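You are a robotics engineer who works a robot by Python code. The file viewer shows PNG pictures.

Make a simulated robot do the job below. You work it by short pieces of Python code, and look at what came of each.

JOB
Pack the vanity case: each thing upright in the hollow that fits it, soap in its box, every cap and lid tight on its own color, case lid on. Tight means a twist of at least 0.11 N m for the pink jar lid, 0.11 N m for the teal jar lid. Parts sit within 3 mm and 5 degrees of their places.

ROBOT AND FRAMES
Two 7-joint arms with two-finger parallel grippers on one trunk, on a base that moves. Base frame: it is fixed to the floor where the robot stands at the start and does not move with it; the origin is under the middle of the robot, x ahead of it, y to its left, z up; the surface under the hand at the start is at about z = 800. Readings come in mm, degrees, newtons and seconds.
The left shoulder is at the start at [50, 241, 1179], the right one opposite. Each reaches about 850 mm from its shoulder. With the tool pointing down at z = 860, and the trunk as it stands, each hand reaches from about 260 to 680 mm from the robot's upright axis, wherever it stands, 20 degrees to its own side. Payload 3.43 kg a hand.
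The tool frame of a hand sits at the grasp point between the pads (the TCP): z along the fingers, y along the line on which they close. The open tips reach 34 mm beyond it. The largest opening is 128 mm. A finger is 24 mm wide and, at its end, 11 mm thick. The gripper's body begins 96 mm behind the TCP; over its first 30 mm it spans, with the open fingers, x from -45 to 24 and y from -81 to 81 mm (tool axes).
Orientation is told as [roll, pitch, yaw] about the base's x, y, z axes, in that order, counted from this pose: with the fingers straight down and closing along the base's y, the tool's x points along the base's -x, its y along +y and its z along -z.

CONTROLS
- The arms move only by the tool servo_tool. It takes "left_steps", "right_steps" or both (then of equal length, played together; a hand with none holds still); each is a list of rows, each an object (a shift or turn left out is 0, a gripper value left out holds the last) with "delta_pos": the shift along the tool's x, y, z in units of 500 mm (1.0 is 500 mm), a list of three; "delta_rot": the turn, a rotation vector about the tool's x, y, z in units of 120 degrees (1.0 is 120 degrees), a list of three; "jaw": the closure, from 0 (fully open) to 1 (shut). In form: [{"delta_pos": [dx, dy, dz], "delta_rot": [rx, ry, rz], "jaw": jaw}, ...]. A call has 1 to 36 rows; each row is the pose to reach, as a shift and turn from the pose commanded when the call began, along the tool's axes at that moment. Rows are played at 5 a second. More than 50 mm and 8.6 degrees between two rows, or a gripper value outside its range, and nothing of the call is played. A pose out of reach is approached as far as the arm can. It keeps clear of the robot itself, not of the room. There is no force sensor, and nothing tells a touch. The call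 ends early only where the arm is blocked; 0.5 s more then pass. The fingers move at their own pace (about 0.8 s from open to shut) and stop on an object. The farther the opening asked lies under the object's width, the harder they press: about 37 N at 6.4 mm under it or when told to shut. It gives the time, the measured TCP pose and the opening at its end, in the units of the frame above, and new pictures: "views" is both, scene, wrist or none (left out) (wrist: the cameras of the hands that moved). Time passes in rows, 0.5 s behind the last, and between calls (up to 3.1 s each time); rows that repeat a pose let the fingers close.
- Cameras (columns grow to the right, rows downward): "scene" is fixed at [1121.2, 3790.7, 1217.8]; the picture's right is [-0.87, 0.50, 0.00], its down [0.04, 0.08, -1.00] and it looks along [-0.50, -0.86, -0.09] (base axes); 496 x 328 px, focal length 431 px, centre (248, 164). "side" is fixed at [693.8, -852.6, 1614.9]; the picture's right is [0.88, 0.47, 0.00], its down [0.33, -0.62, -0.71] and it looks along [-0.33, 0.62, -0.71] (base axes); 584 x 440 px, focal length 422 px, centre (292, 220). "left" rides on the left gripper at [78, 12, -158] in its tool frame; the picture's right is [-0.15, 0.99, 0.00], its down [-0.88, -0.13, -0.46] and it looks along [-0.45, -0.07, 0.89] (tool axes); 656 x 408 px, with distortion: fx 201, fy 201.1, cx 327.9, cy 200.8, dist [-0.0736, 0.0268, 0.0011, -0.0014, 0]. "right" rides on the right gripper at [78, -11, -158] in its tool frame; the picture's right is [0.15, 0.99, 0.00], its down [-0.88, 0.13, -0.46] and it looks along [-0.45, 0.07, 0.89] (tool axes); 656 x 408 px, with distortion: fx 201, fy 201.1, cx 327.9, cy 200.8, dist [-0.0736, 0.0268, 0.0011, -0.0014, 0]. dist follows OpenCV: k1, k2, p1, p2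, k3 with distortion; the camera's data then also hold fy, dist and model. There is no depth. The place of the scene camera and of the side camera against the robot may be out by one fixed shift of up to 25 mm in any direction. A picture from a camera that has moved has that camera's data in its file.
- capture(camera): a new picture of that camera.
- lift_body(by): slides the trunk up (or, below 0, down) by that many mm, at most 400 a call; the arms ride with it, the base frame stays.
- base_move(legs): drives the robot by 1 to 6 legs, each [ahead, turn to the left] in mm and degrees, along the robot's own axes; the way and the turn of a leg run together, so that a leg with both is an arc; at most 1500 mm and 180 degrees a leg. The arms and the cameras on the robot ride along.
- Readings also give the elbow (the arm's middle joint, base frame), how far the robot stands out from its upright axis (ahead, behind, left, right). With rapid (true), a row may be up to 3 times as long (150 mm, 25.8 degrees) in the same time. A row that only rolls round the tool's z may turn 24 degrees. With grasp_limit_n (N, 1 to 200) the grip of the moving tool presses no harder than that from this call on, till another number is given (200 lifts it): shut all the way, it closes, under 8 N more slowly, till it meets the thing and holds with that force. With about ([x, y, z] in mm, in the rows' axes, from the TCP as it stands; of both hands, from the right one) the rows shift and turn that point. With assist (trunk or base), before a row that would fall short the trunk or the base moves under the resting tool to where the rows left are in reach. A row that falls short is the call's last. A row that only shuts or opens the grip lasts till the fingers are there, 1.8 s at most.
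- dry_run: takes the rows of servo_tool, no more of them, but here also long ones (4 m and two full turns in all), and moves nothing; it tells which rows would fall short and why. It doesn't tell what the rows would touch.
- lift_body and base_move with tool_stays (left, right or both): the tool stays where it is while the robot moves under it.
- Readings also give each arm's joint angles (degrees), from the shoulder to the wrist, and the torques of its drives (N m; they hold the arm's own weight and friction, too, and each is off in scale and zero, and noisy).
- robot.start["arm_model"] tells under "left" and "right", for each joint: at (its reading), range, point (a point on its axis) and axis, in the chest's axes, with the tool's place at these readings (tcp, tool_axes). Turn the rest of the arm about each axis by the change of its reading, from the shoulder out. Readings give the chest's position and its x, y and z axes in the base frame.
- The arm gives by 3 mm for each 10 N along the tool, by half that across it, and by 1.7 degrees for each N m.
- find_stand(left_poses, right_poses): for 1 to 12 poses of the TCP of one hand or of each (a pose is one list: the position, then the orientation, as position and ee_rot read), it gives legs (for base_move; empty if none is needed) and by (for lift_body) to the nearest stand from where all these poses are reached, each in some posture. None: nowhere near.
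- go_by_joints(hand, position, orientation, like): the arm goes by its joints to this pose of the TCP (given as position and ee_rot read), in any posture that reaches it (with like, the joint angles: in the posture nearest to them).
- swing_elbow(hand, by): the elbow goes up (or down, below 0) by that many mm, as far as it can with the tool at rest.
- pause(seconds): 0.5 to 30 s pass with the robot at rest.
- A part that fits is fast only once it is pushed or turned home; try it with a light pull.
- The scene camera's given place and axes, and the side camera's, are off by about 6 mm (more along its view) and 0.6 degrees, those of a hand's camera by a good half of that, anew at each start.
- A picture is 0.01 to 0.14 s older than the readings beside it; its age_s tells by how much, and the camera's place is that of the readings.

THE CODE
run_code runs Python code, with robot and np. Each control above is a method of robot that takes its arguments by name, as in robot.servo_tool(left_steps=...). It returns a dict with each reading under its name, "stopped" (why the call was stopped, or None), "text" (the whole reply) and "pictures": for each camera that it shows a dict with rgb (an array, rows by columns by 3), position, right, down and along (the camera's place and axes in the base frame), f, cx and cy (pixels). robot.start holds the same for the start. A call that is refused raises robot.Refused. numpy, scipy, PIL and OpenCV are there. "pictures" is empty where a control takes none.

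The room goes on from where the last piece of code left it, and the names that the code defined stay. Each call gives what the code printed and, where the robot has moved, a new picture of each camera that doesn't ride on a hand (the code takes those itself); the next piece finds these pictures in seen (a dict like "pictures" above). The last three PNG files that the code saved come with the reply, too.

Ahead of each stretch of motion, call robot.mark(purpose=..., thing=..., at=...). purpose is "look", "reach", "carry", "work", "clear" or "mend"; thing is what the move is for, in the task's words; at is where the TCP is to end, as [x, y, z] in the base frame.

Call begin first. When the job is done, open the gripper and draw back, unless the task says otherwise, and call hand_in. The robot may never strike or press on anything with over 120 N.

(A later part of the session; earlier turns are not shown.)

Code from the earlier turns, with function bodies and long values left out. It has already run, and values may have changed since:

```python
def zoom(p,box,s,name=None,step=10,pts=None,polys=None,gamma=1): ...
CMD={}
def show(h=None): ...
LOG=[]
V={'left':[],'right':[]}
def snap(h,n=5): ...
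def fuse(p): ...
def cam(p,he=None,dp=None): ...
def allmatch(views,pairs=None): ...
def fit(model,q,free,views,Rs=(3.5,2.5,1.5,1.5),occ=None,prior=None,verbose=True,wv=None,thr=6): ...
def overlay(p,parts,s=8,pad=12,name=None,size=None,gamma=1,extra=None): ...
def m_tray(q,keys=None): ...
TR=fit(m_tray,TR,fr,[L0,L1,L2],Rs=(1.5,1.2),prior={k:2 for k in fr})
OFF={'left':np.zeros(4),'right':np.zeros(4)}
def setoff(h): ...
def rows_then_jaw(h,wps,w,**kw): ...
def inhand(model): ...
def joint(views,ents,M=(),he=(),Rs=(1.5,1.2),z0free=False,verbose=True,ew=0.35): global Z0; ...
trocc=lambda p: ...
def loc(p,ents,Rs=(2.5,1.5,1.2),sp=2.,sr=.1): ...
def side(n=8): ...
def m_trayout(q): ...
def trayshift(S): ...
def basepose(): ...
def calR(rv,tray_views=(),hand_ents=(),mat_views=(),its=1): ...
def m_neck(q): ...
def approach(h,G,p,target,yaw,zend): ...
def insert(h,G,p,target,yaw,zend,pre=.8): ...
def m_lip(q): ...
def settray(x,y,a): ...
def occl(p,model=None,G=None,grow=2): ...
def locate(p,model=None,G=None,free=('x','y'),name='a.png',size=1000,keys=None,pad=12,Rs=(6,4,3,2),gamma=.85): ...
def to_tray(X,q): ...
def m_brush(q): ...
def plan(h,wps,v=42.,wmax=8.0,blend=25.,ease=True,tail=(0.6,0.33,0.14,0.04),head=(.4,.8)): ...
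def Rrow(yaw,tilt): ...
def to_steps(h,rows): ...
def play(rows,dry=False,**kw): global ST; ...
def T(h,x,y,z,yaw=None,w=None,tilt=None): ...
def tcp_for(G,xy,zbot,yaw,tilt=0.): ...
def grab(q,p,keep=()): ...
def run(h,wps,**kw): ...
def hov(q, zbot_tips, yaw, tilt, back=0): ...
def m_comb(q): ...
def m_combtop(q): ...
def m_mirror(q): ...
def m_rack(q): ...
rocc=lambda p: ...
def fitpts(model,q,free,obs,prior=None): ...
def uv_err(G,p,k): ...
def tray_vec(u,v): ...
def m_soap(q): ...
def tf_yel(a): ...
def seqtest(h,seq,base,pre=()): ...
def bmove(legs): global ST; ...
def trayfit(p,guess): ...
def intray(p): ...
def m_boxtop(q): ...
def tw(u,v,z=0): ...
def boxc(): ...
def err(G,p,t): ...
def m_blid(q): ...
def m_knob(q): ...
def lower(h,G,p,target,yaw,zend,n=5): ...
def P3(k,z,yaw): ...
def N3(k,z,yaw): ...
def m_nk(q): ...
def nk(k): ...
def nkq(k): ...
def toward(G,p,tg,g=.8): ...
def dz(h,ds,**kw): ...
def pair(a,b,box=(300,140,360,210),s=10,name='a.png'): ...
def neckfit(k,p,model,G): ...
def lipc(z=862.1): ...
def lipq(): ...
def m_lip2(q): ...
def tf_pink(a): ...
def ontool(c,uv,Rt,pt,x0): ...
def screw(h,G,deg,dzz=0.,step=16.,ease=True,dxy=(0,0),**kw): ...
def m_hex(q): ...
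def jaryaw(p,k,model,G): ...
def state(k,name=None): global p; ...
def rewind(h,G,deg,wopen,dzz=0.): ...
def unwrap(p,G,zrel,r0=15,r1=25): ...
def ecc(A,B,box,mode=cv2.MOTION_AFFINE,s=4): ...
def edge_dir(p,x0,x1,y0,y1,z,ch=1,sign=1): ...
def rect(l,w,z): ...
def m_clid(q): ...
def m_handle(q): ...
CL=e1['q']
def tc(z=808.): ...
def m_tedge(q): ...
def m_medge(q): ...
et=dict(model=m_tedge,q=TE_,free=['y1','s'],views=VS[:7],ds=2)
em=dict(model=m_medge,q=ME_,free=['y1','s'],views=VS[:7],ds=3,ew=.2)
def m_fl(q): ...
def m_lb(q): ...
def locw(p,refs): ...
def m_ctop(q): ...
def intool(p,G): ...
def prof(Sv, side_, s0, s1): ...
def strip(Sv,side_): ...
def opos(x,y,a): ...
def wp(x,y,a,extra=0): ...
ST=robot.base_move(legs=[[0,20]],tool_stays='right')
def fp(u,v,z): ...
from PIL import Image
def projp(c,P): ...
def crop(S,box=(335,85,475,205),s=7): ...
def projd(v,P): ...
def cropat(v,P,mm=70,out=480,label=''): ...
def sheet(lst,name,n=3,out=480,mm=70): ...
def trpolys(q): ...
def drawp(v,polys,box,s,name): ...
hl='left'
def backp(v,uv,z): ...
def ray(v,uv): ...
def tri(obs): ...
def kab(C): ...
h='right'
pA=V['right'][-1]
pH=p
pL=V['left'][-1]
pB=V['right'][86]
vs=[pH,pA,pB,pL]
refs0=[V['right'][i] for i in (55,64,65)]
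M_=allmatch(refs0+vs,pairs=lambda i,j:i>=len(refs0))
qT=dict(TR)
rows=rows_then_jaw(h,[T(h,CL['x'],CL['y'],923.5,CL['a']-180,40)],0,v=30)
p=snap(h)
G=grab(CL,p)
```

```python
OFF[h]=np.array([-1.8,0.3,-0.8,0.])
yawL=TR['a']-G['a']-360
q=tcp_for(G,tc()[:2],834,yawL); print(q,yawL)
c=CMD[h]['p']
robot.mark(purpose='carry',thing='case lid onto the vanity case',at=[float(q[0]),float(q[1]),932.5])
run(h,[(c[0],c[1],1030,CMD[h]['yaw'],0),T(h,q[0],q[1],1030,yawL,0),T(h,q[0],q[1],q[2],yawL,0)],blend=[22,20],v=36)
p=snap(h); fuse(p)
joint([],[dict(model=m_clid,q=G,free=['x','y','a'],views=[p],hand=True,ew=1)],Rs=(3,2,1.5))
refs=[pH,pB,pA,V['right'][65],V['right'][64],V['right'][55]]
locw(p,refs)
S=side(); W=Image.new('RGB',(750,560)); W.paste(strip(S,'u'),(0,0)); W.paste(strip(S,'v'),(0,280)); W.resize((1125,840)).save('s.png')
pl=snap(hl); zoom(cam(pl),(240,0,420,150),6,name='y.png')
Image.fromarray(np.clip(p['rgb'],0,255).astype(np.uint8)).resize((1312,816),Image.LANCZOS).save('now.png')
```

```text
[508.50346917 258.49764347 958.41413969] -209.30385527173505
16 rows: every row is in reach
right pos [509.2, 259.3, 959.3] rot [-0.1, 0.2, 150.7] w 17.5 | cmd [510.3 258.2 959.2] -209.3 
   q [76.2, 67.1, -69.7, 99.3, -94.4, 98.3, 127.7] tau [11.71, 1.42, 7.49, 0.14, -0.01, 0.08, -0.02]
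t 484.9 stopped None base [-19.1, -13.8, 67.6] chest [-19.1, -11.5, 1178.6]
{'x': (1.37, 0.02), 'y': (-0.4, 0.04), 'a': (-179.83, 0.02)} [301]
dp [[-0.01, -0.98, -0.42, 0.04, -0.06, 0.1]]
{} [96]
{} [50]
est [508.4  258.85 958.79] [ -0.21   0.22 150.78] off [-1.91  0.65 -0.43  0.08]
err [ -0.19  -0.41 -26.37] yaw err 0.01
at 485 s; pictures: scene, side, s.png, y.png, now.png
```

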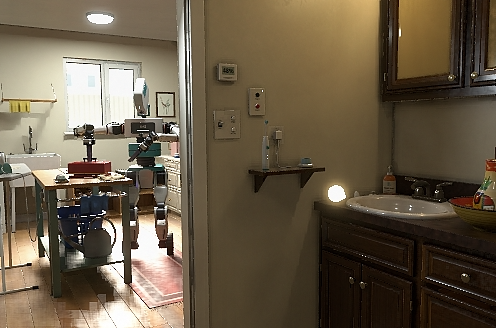

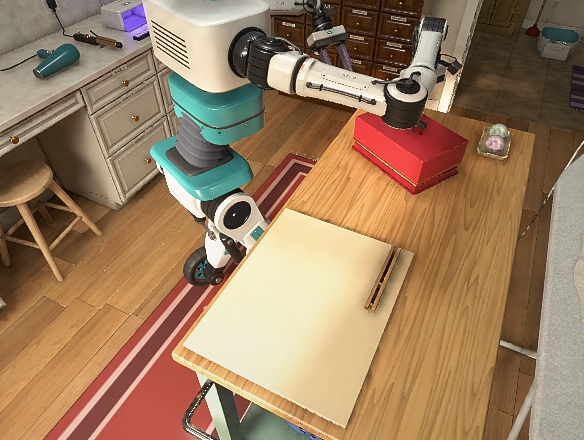

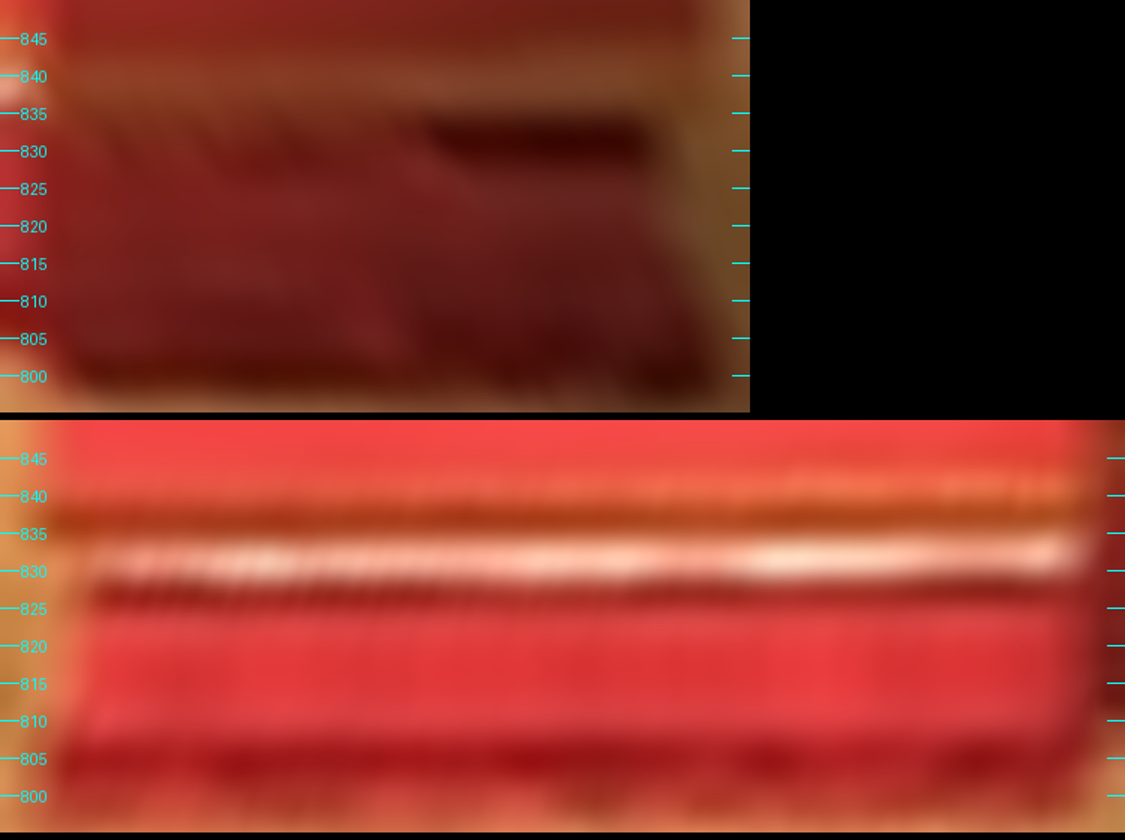

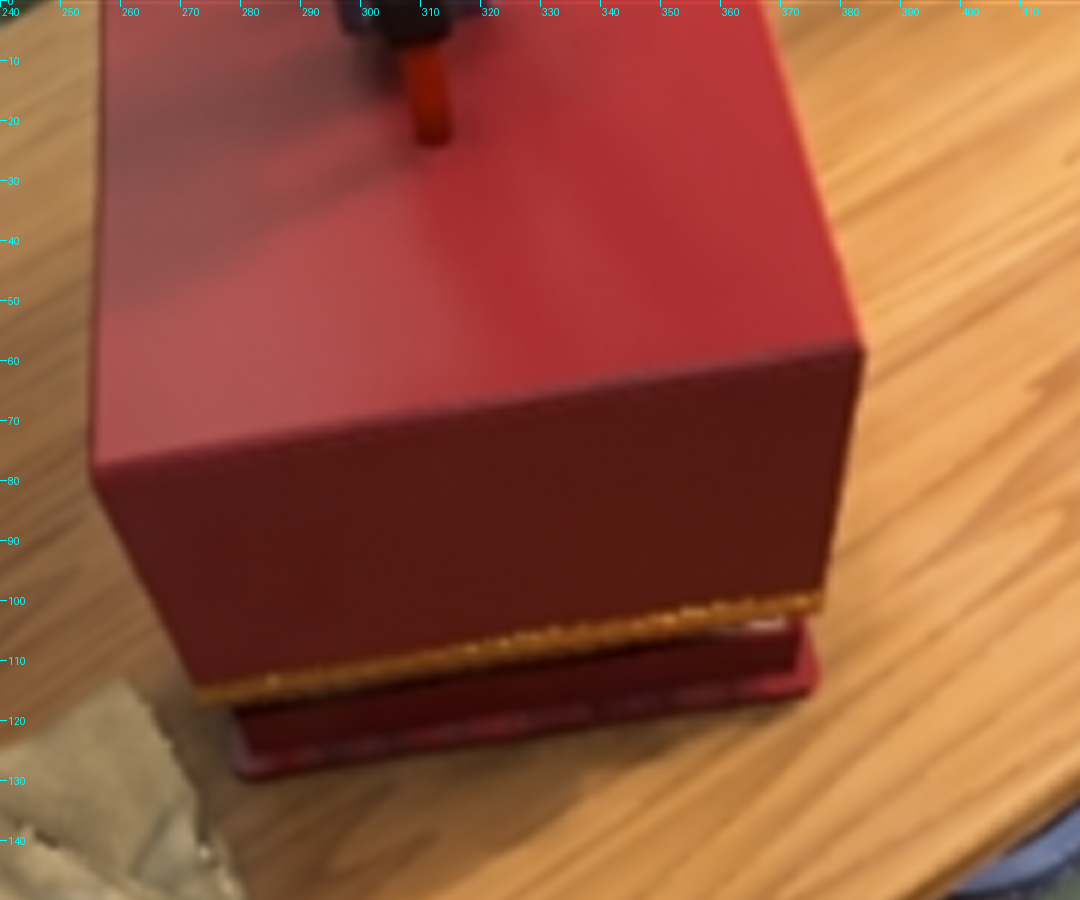

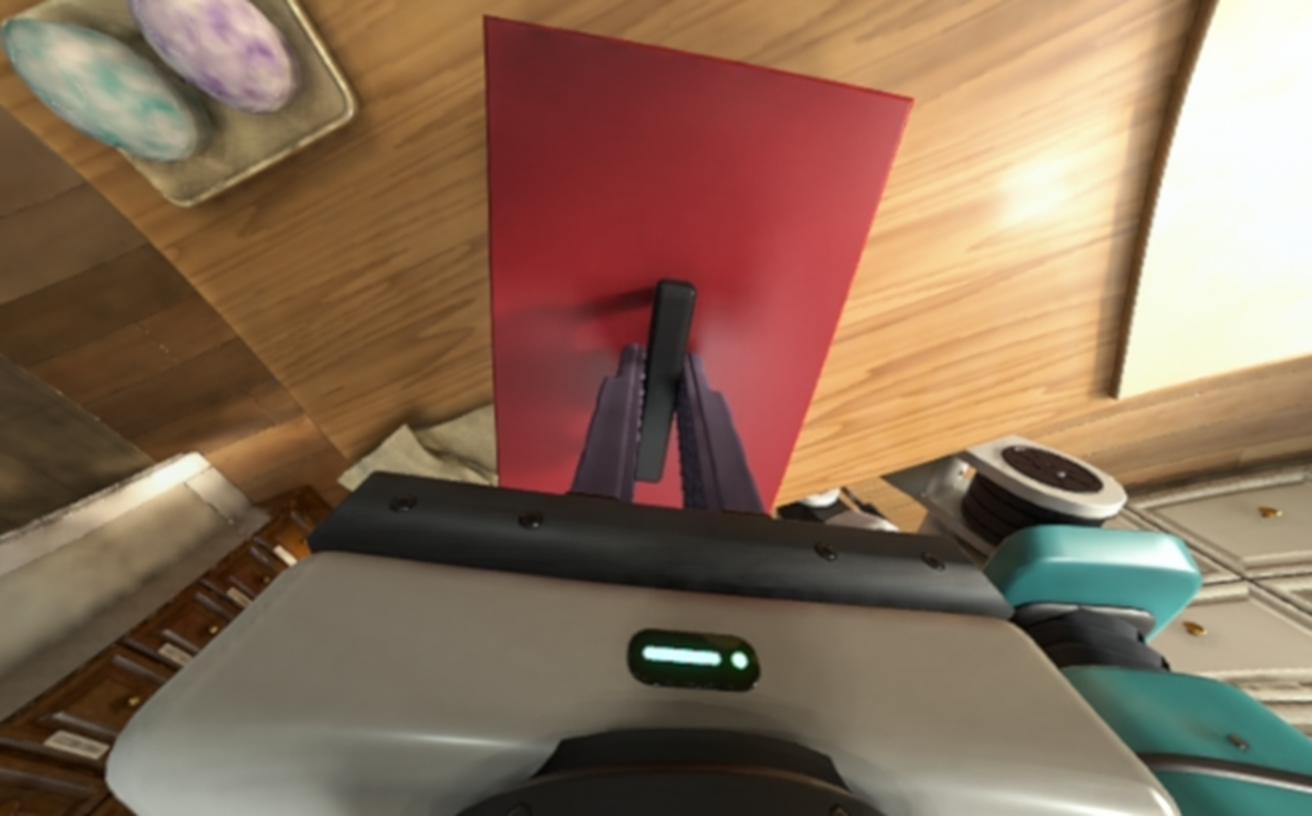

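```python
dz(h,[-3,-6,-9,-12,-15])
p=snap(h); print(p['tcp']-CMD[h]['p'])
pl=snap(hl); zoom(cam(pl),(240,0,420,150),6,name='y.png')
```

```text
right pos [510.8, 259.5, 943.1] rot [0.0, 0.1, 150.7] w 17.5 | cmd [510.3 258.2 944.2] -209.3 
   q [74.4, 67.3, -70.3, 99.0, -95.3, 96.1, 127.3] tau [12.27, 2.49, 7.53, 0.54, -0.33, 0.22, 0.03]
t 486.4 stopped None base [-19.2, -13.8, 67.6] chest [-19.2, -11.6, 1178.5]
[ 0.49653083  1.30235653 -1.11413969]
at 486 s; pictures: scene, side, y.png
```

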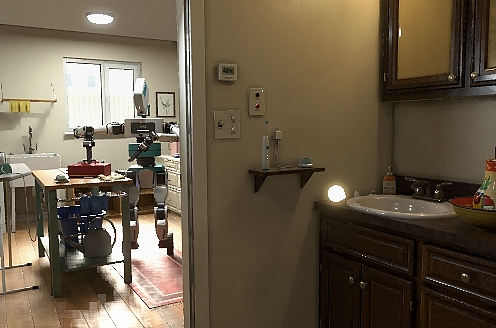

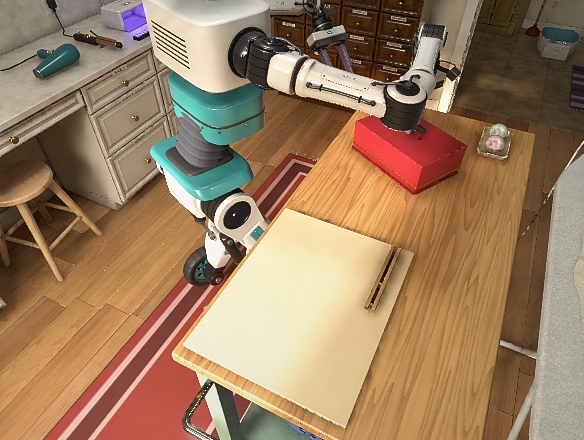

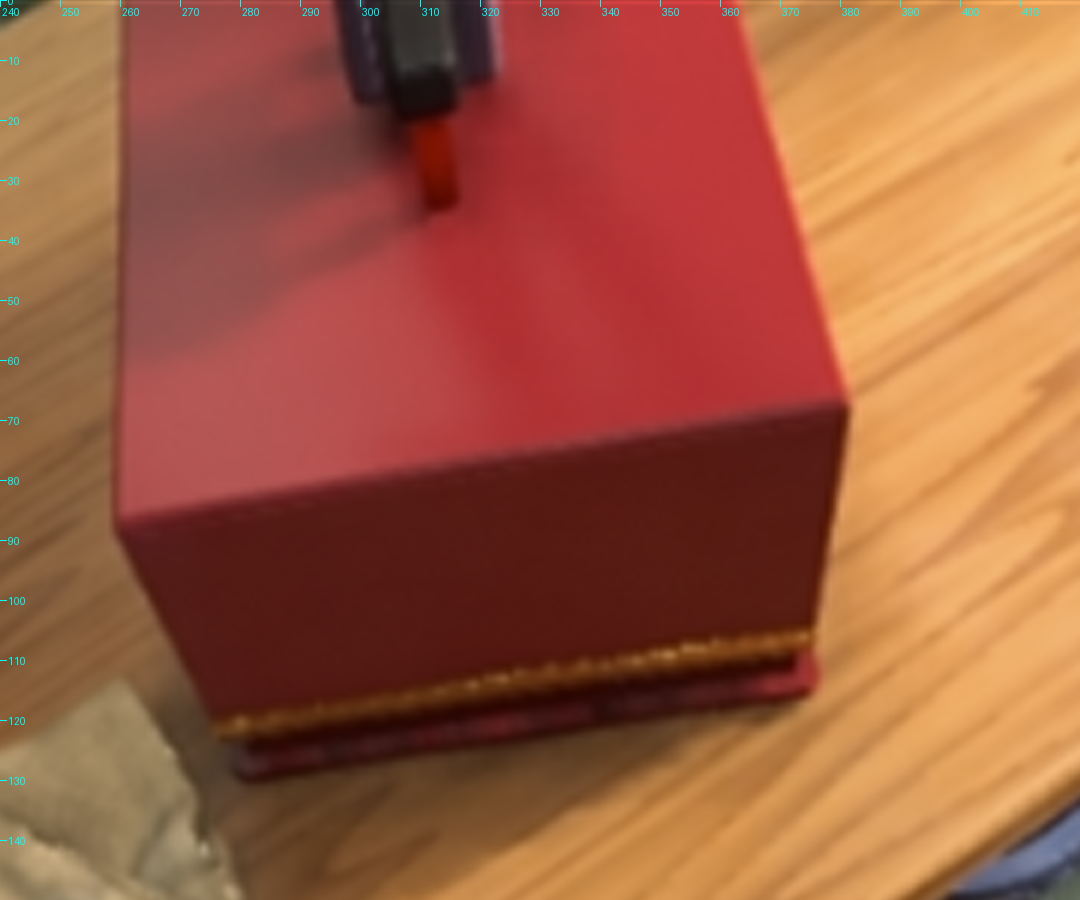

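```python
robot.mark(purpose='work',thing='case lid, pressed home',at=[509.,259.,932.3])
dz(h,[-4,-8,-11,-14,-17,-19,-19])
p=snap(h); print(p['tcp']-CMD[h]['p'])
Gt=dict(G); joint([],[dict(model=m_clid,q=Gt,free=['x','y','z','a'],views=[p],hand=True,ew=1)],Rs=(3,2,1.5))
pl=snap(hl); zoom(cam(pl),(240,0,420,150),6,name='y.png')
S=side(); W=Image.new('RGB',(750,560)); W.paste(strip(S,'u'),(0,0)); W.paste(strip(S,'v'),(0,280)); W.resize((1125,840)).save('s.png')
```

```text
right pos [510.9, 259.1, 930.1] rot [0.0, 0.1, 150.8] w 17.5 | cmd [510.3 258.2 925.2] -209.3 
   q [72.9, 67.1, -70.7, 98.5, -96.0, 94.3, 126.9] tau [8.51, 1.17, 4.87, -0.1, -0.5, -0.53, 0.08]
t 487.8 stopped None base [-19.2, -13.9, 67.6] chest [-20.9, -12.2, 1179.8]
[0.59653083 0.90235653 4.88586031]
{'x': (1.13, 0.03), 'y': (-0.16, 0.03), 'z': (-125.0, 0.07), 'a': (-179.97, 0.02)} [302]
at 488 s; pictures: scene, side, y.png, s.png
```

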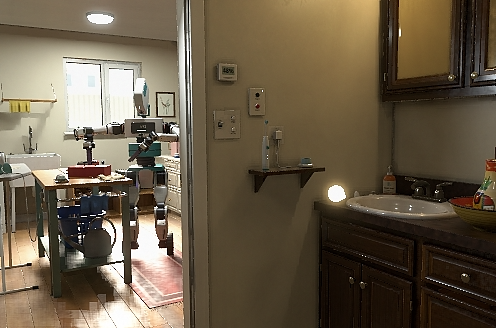

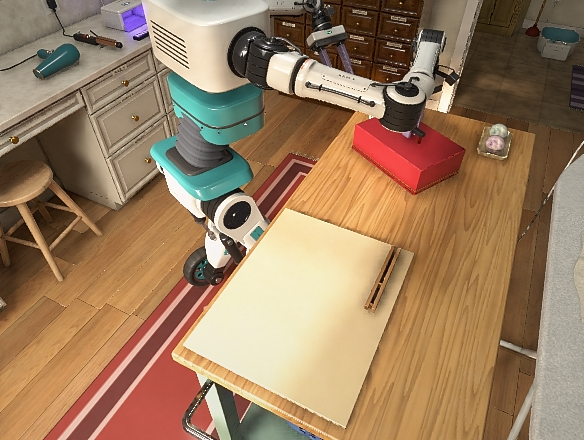

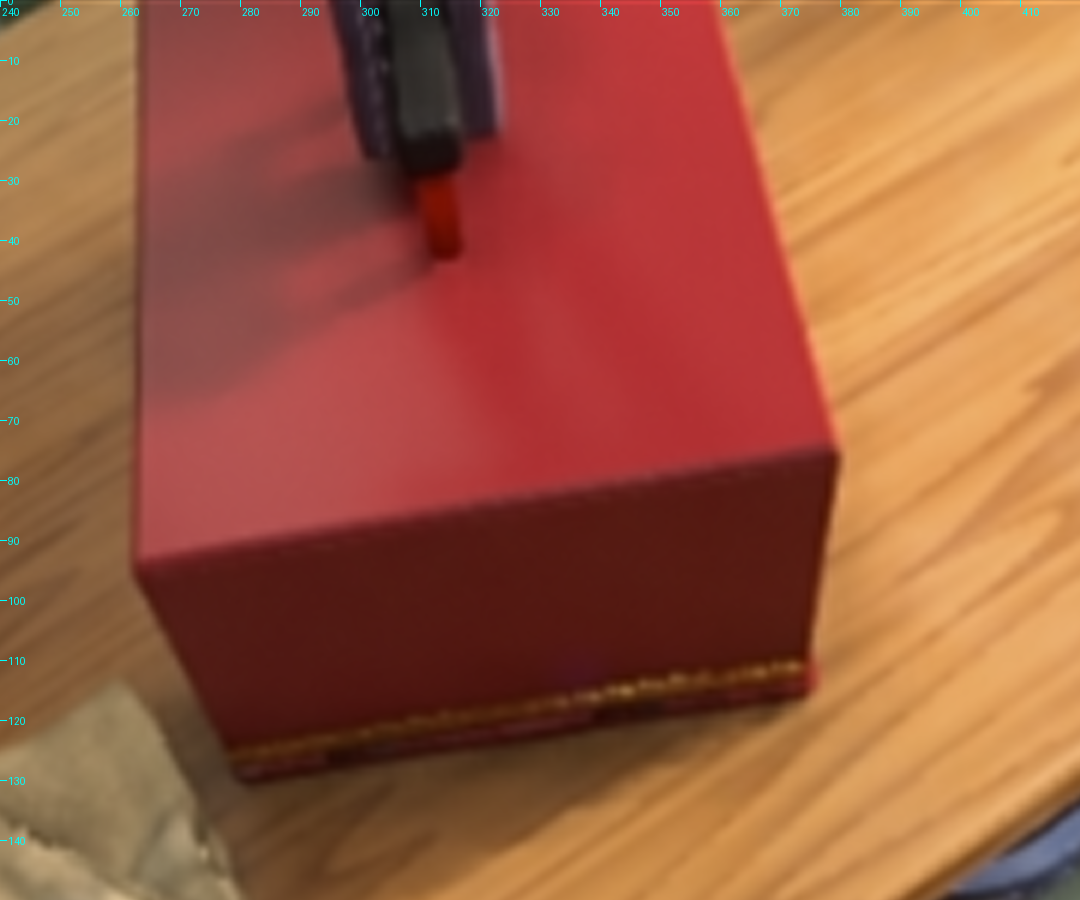

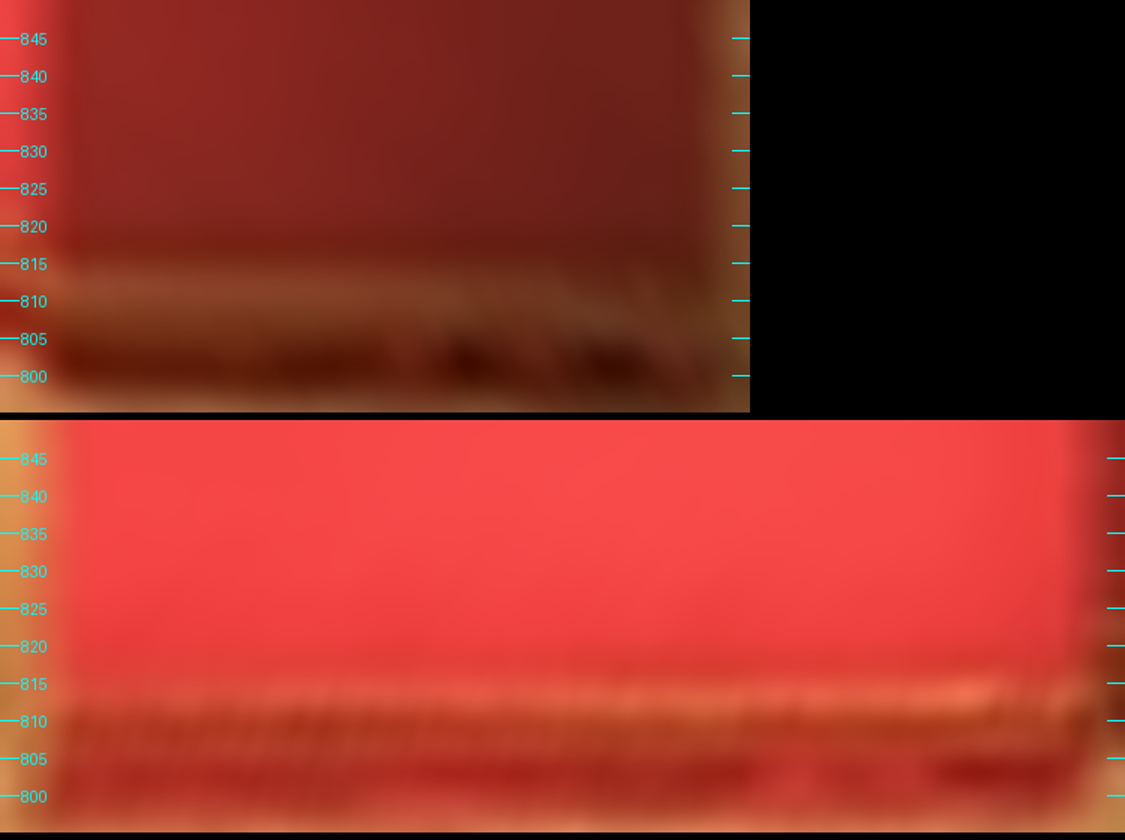

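```python
plS=pl; SS=S
dz(h,[-2,-4,-4]); zP=ST['right_position'][2]
robot.mark(purpose='work',thing='case lid, light pull to check',at=[509.,259.,936.])
dz(h,[5,10,14,17,18])
p=snap(h); print(p['tcp']-CMD[h]['p'])
pl=snap(hl,9); zoom(cam(pl),(260,90,400,140),9,name='y.png'); zoom(cam(plS),(260,90,400,140),9,name='x.png')
S=side(); W=Image.new('RGB',(750,560)); W.paste(strip(SS,'v'),(0,0)); W.paste(strip(S,'v'),(0,280)); W.resize((1125,840)).save('s.png')
```

```text
right pos [510.9, 259.1, 930.0] rot [0.0, 0.1, 150.8] w 17.5 | cmd [510.3 258.2 921.2] -209.3 
   q [72.8, 67.1, -70.7, 98.5, -96.0, 94.3, 126.8] tau [5.19, 0.95, 2.56, 0.05, -0.2, -0.69, 0.08]
t 488.5 stopped None base [-19.1, -13.8, 67.6] chest [-21.2, -12.3, 1179.8]
right pos [511.3, 259.4, 937.5] rot [0.0, 0.0, 150.8] w 17.5 | cmd [510.3 258.2 939.2] -209.3 
   q [73.6, 67.3, -70.1, 98.8, -95.5, 95.6, 127.0] tau [12.47, 3.82, 7.83, 0.17, -0.65, 0.24, 0.06]
t 489.8 stopped None base [-19.2, -13.8, 67.6] chest [-19.9, -12.3, 1178.7]
[ 0.99653083  1.20235653 -1.71413969]
at 490 s; pictures: scene, side, y.png, x.png, s.png
```

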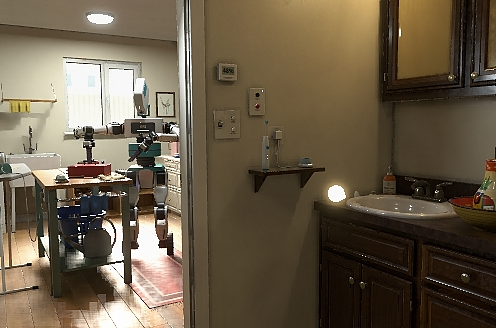

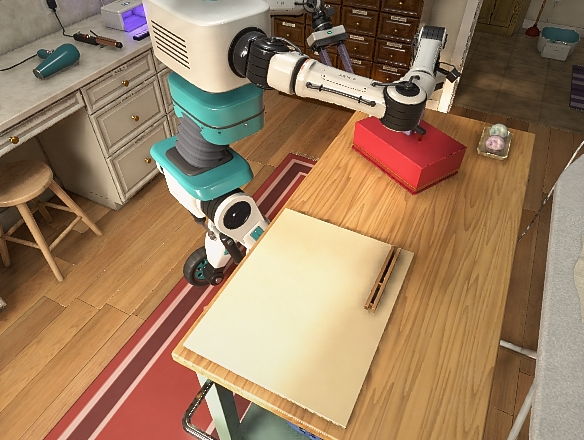

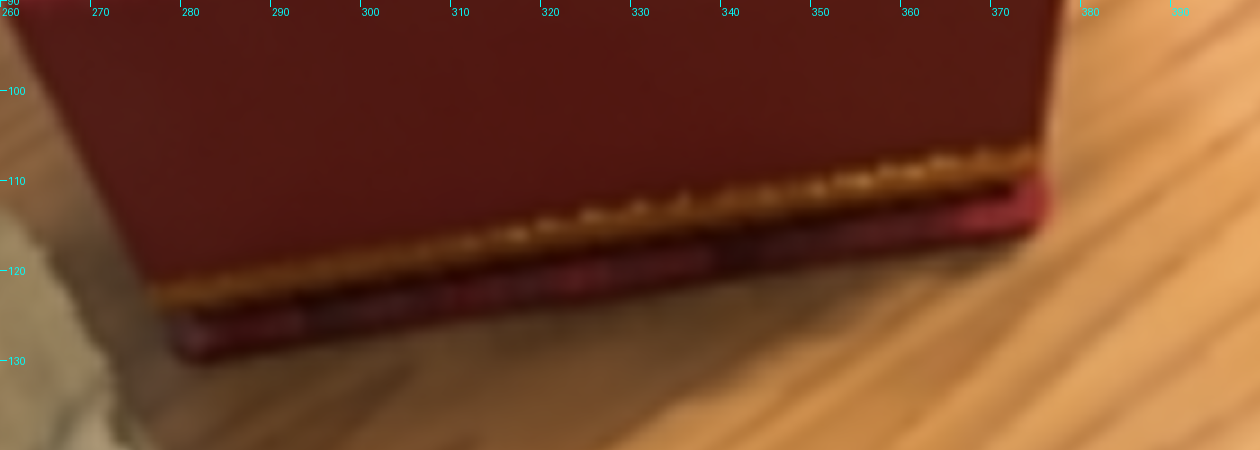

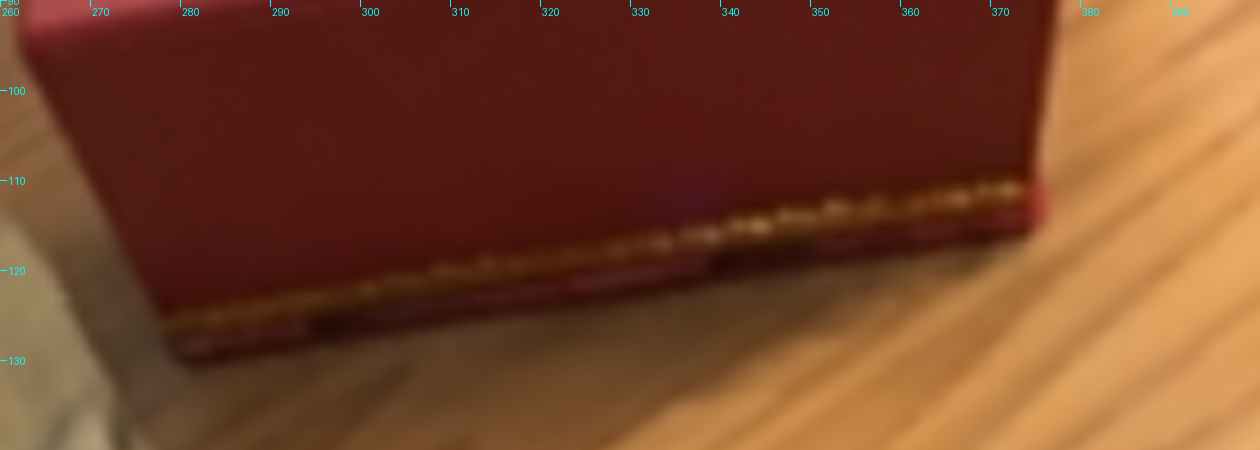

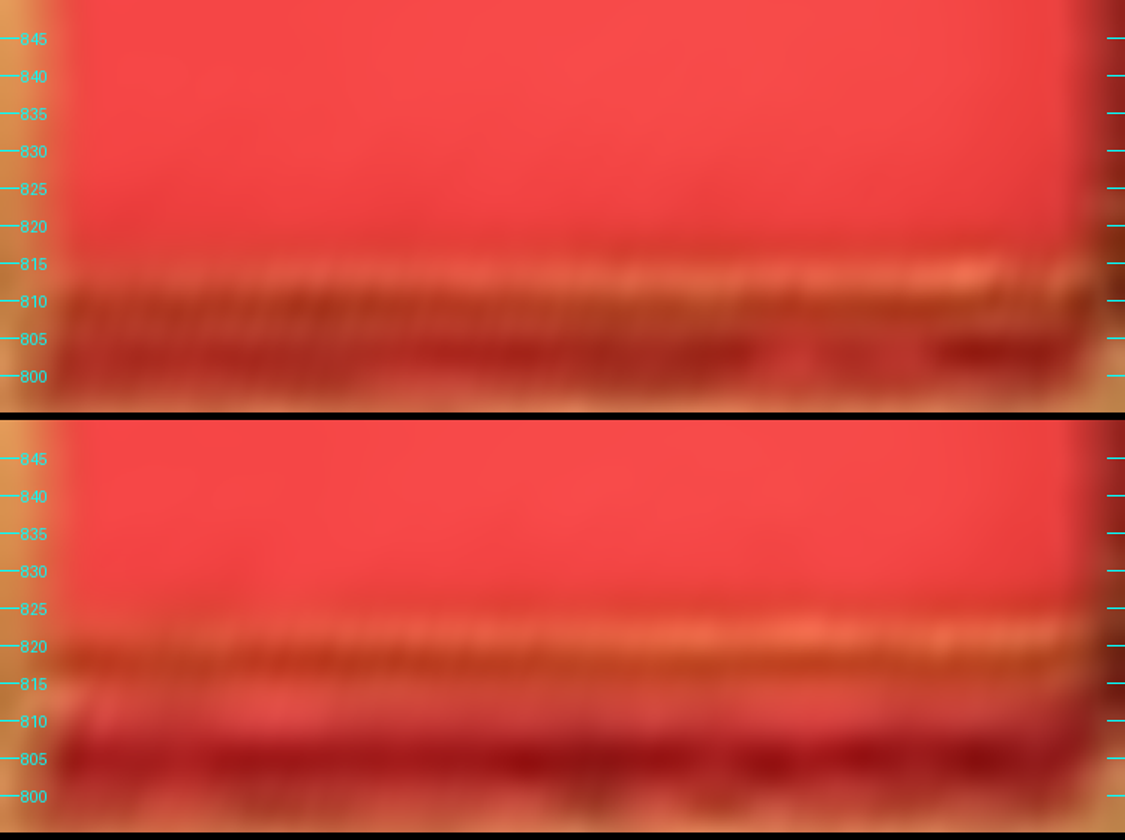

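```python
pS=V['right'][-2]; pU=V['right'][-1]
Gu=dict(G); joint([],[dict(model=m_clid,q=Gu,free=['x','y','a'],views=[pU],hand=True,ew=1)],Rs=(3,2,1.5))
Gs=dict(G); joint([],[dict(model=m_clid,q=Gs,free=['x','y','a'],views=[pS],hand=True,ew=1)],Rs=(3,2,1.5))
Gk=G
for v,g in ((pS,Gs),(pU,Gu)):
    fuse(v); G=g; locw(v,refs)
G=Gu
print('--- press / pull records')
for c,r in LOG:
    t=r['time']
    if 214<t<222 or 230<t<236 or 249<t<254 or 355<t<363 or 192<t<200:
        for hh in c:
            print(round(t,1),hh[0],'cmd z',round(c[hh]['p'][2],1),'lag',(np.array(r[hh+'_position'])-c[hh]['p']).round(1),'w',r[hh+'_gripper_width'])
```

```text
{'x': (1.31, 0.02), 'y': (-0.05, 0.04), 'a': (-179.96, 0.02)} [301]
{'x': (1.3, 0.02), 'y': (-0.08, 0.04), 'a': (-179.94, 0.02)} [302]
dp [[0.21, -0.36, 0.33, 0.09, -0.02, -0.02]]
{} [84]
{} [47]
est [509.95 259.48 938.14] [-4.0000e-02 -6.0000e-02  1.5082e+02] off [-0.36  1.28 -1.08  0.13]
err [-1.06 -0.74  2.28] yaw err 0.07
dp [[0.15, -0.51, 0.39, 0.05, -0.01, 0.01]]
{} [87]
{} [56]
est [510.1  258.97 938.53] [-9.0000e-02 -8.0000e-02  1.5084e+02] off [-0.2   0.78 -0.68  0.14]
err [-1.03 -0.73 -6.12] yaw err 0.08
--- press / pull records
193.4 r cmd z 886.5 lag [1.4 0.2 0.6] w 11.1
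194.6 r cmd z 878.5 lag [ 0.7 -1.8  0.9] w 11.1
195.6 r cmd z 872.5 lag [ 0.8 -0.7  6.1] w 11.1
196.5 r cmd z 868.0 lag [ 0.7 -0.5 10.4] w 11.1
197.6 r cmd z 877.5 lag [ 0.9 -1.1  1.3] w 28.0
214.1 l cmd z 932.2 lag [-0.3  0.3 -0.3] w 23.7
215.0 l cmd z 914.8 lag [-3.1  0.1 -2.8] w 23.7
216.2 l cmd z 908.6 lag [ 0.2 -0.6 -0.8] w 23.7
217.5 l cmd z 902.8 lag [-0.6  0.7 -0.7] w 23.7
218.4 l cmd z 894.8 lag [-0.4  0.1  5.9] w 23.7
219.6 l cmd z 908.4 lag [-0.5 -0.6 -0.8] w 23.7
220.6 l cmd z 900.4 lag [-1.  -0.5 -0.2] w 35.7
230.2 l cmd z 930.5 lag [-2.1  1.6 -1.6] w 23.8
231.1 l cmd z 914.1 lag [ 0.7  1.3 -0.5] w 23.8
232.4 l cmd z 904.9 lag [-1.5  0.8 -1.4] w 23.8
233.4 l cmd z 894.9 lag [-0.7  1.5  3.9] w 23.8
234.7 l cmd z 907.1 lag [-0.3  1.8  0.4] w 23.8
250.2 l cmd z 888.7 lag [-0.8 -0.3 -3. ] w 18.8
251.1 l cmd z 877.2 lag [-0.1 -0.6  4.2] w 18.8
252.2 l cmd z 889.5 lag [-1.1  0.6 -2.2] w 18.8
253.5 l cmd z 882.0 lag [-2.3 -0.3 -1.4] w 32.6
355.7 r cmd z 913.9 lag [-0.9 -1.7 -1.8] w 20.1
357.2 r cmd z 905.7 lag [-1.1  0.2 -1.5] w 20.1
358.7 r cmd z 894.4 lag [-0.8  0.3  4. ] w 20.1
359.6 r cmd z 906.6 lag [-0.6  0.1 -1.6] w 20.1
361.0 r cmd z 899.3 lag [ 0.1 -1.1 -1.7] w 33.7
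at 490 s; pictures: none, as the robot has not moved
```

```python
robot.mark(purpose='work',thing='case lid, centred and pressed home again',at=[508.8,258.8,930.])
c=CMD[h]; x,y,z=c['p']; yw=c['yaw']
rows=np.array([[x+dx,y+dy,z+d,yw,0] for dx,dy,d in ((-.5,-.1,5),(-1.1,-.2,12),(-1.4,-.2,17),(-1.4,-.2,18),(-1.4,-.2,15),(-1.4,-.2,10),(-1.4,-.2,5),(-1.4,-.2,0),(-1.4,-.2,-3),(-1.4,-.2,-4.5))])
play({h:rows}); show(h)
p=snap(h); fuse(p); print(p['tcp']-CMD[h]['p'])
joint([],[dict(model=m_clid,q=G,free=['x','y','a'],views=[p],hand=True,ew=1)],Rs=(3,2,1.5)); locw(p,refs)
```

```text
right pos [509.4, 257.7, 934.3] rot [-0.2, 0.2, 150.9] w 17.5 | cmd [508.9 258.  934.7] -209.3 
   q [72.9, 67.5, -69.9, 99.5, -96.0, 95.1, 127.4] tau [11.43, 1.97, 7.3, 0.13, -0.03, 0.06, 0.01]
t 492.2 stopped None base [-19.2, -13.8, 67.6] chest [-19.7, -12.4, 1178.7]
[ 0.49653083 -0.29764347 -0.41413969]
{'x': (1.38, 0.02), 'y': (-0.04, 0.04), 'a': (-179.97, 0.02)} [301]
dp [[0.48, -0.81, 0.1, 0.02, -0.01, -0.07]]
{} [86]
{} [51]
est [508.85 257.73 934.71] [ -0.21   0.18 150.82] off [-0.05 -0.26 -0.01  0.12]
err [-1.02  0.71 -2.29] yaw err 0.11
at 492 s; pictures: scene, side
```

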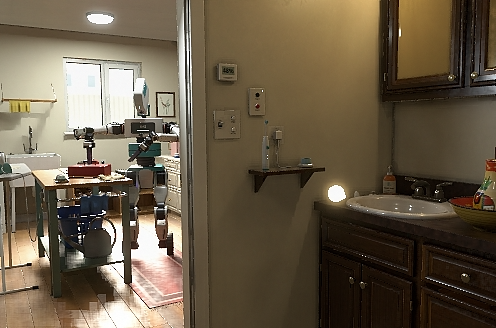

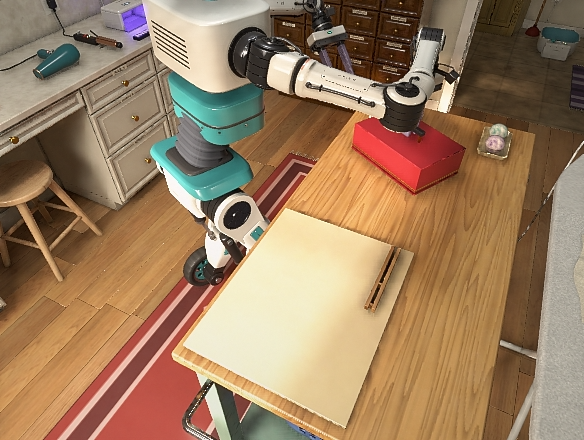

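```python
c=CMD[h]; x,y,z=c['p']; yw=c['yaw']
x-=0.6; y+=0.9
rows=np.array([[x,y,zz,yw,0] for zz in (934,932.5,931,929,925,921,918,918)])
play({h:rows}); show(h)
p=snap(h); fuse(p); print(p['tcp']-CMD[h]['p'])
joint([],[dict(model=m_clid,q=G,free=['x','y','a'],views=[p],hand=True,ew=1)],Rs=(3,2,1.5)); locw(p,refs)
pl1=snap(hl,9)
```

```text
right pos [509.8, 259.4, 929.4] rot [-0.5, 0.1, 150.9] w 17.5 | cmd [508.3 258.9 918. ] -209.3 
   q [72.1, 67.0, -69.9, 98.8, -96.5, 94.3, 127.1] tau [2.25, 0.57, 0.0, 0.55, 0.28, -0.57, 0.13]
t 493.9 stopped None base [-19.1, -13.8, 67.6] chest [-19.7, -13.5, 1180.1]
[ 1.49653083  0.50235653 11.4       ]
{'x': (1.38, 0.03), 'y': (0.22, 0.04), 'a': (-179.96, 0.02)} [302]
dp [[0.17, -0.83, 0.41, -0.05, 0.02, -0.03]]
{} [85]
{} [49]
est [508.5  259.3  930.07] [-4.0000e-01  8.0000e-02  1.5083e+02] off [ 0.19  0.4  12.07  0.13]
err [ 0.25 -0.65  2.35] yaw err 0.09
at 494 s; pictures: scene, side
```

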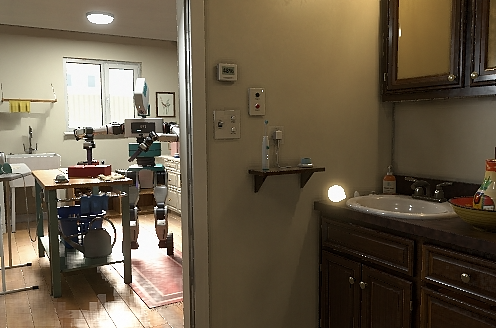

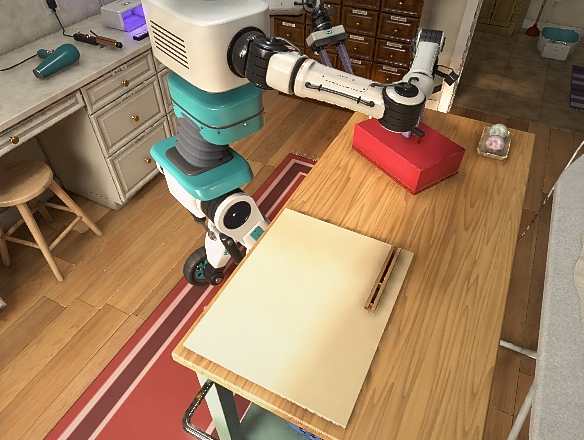

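```python
robot.mark(purpose='work',thing='case lid, light pull to check',at=[509.,259.,932.])
c=CMD[h]; x,y,z=c['p']; yw=c['yaw']
play({h:np.array([[x,y,zz,yw,0] for zz in (923,928,931,932.5,933.5,934)])}); show(h)
p=snap(h); fuse(p); print(p['tcp']-CMD[h]['p'])
joint([],[dict(model=m_clid,q=G,free=['x','y','a'],views=[p],hand=True,ew=1)],Rs=(3,2,1.5)); locw(p,refs)
pl2=snap(hl,9)
def lidfit(v):
    fuse(v); v['dp']=pL['dp'].copy()
    q=dict(CL); q.update(x=tc()[0],y=tc()[1],a=TR['a'],z=807.)
    return fit(m_clid,q,['x','y','z','a'],[v],Rs=(3,2,1.5))
for v in (plS,pl1,pl2): lidfit(v)
W=Image.new('RGB',(1260,900)); 
for i,v in enumerate((pl1,pl2)):
    W.paste(Image.fromarray(np.clip(v['rgb'],0,255).astype(np.uint8)).crop((260,90,400,140)).resize((1260,450),Image.BICUBIC),(0,450*i))
W.save('y.png')
```

```text
right pos [509.0, 259.8, 932.6] rot [-0.1, 0.2, 150.8] w 17.5 | cmd [508.3 258.9 934. ] -209.3 
   q [74.9, 67.3, -72.6, 99.2, -95.4, 94.3, 127.6] tau [12.36, 1.67, 7.77, 0.19, 0.05, 0.14, -0.01]
t 495.3 stopped None base [-19.2, -13.8, 67.6] chest [-18.0, -11.6, 1177.2]
[ 0.69653083  0.90235653 -1.4       ]
{'x': (1.4, 0.03), 'y': (0.16, 0.04), 'a': (-179.99, 0.02)} [301]
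dp [[0.68, -1.33, -0.4, 0.02, -0.05, 0.05]]
{} [85]
{} [48]
est [508.36 259.37 932.06] [ -0.16   0.23 150.8 ] off [ 0.06  0.48 -1.94  0.11]
err [ 0.12 -0.19  0.36] yaw err 0.14
{'x': 513.1, 'y': 259.32, 'z': 804.31, 'a': -29.08} n [213] rms 0.59
{'x': 511.07, 'y': 259.94, 'z': 804.59, 'a': -29.01} n [212] rms 0.62
{'x': 510.11, 'y': 258.33, 'z': 807.35, 'a': -29.31} n [212] rms 0.6
at 495 s; pictures: scene, side, y.png
```

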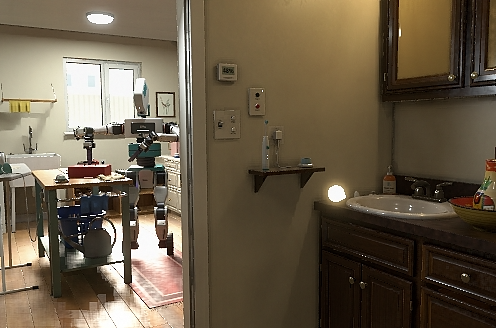

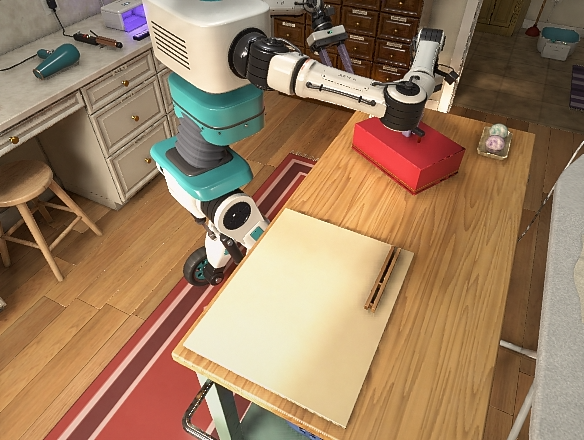

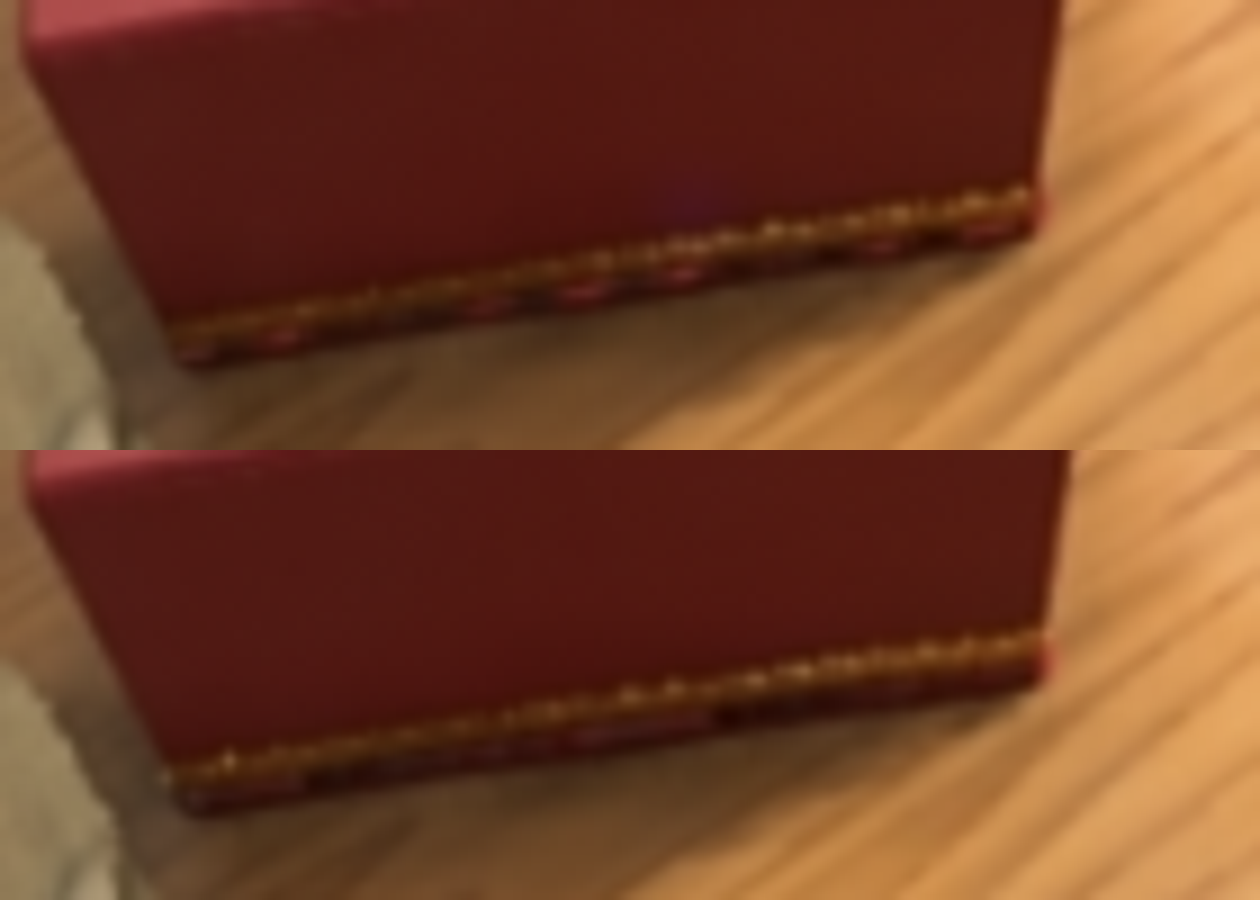

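```python
robot.mark(purpose='work',thing='case lid, seated on the case',at=[508.5,259.4,930.])
c=CMD[h]; x,y,z=c['p']; yw=c['yaw']
play({h:np.array([[x,y,zz,yw,0] for zz in (932,929,925,922,922)])}); show(h)
p=snap(h); fuse(p)
joint([],[dict(model=m_clid,q=G,free=['x','y','a'],views=[p],hand=True,ew=1)],Rs=(3,2,1.5)); locw(p,refs)
robot.mark(purpose='clear',thing='case lid',at=[508.,259.,1000.])
rows=np.array([[x,y,926,yw,0],[x,y,929.5,yw,0],[x,y,929.5,yw,44]])
c=CMD[h]
play({h:rows}); show(h)
run(h,[(x,y,1000,yw,56)],v=30)
pF=snap(h); plF=snap(hl,9); SF=side()
W=Image.new('RGB',(750,560)); W.paste(strip(SF,'u'),(0,0)); W.paste(strip(SF,'v'),(0,280)); W.resize((1125,840)).save('s.png')
Image.fromarray(np.clip(plF['rgb'],0,255).astype(np.uint8)).crop((150,0,450,240)).resize((1200,960),Image.LANCZOS).save('y.png')
Image.fromarray(np.clip(pF['rgb'],0,255).astype(np.uint8)).resize((1312,816),Image.LANCZOS).save('now.png')
lidfit(plF);
```

```text
right pos [509.0, 260.2, 930.0] rot [-0.3, 0.1, 150.9] w 17.5 | cmd [508.3 258.9 922. ] -209.3 
   q [74.4, 67.2, -72.5, 98.8, -95.6, 93.8, 127.2] tau [6.3, 0.4, 3.38, 0.14, -0.1, -0.7, 0.09]
t 496.4 stopped None base [-19.1, -13.8, 67.6] chest [-20.3, -12.5, 1177.1]
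{'x': (1.41, 0.03), 'y': (0.1, 0.04), 'a': (-180.0, 0.02)} [301]
dp [[0.02, -0.91, -0.13, -0.01, -0.01, -0.02]]
{} [85]
{} [51]
est [508.63 259.58 930.12] [-3.0000e-01  1.2000e-01  1.5088e+02] off [0.33 0.68 8.12 0.18]
err [ 0.22 -0.85  2.29] yaw err 0.08
right pos [509.7, 259.9, 928.7] rot [-0.3, 0.1, 150.9] w 44.6 | cmd [508.3 258.9 929.5] -209.3 
   q [74.4, 67.4, -72.5, 99.1, -95.6, 93.8, 127.4] tau [10.25, 1.89, 6.49, 0.66, -0.03, 0.0, 0.05]
t 497.5 stopped None base [-19.1, -13.8, 67.6] chest [-18.7, -11.1, 1177.6]
7 rows: every row is in reach
right pos [508.1, 259.7, 1000.6] rot [-0.1, 0.1, 150.8] w 56.4 | cmd [ 508.3  258.9 1000. ] -209.3 
   q [81.4, 66.1, -68.3, 98.1, -91.6, 104.1, 127.9] tau [10.88, 0.33, 6.38, 0.06, 0.0, 0.06, 0.04]
t 499.5 stopped None base [-19.1, -13.8, 67.6] chest [-18.7, -11.1, 1177.7]
{'x': 510.38, 'y': 259.08, 'z': 804.8, 'a': -29.23} n [213] rms 0.63
at 500 s; pictures: scene, side, s.png, y.png, now.png
```

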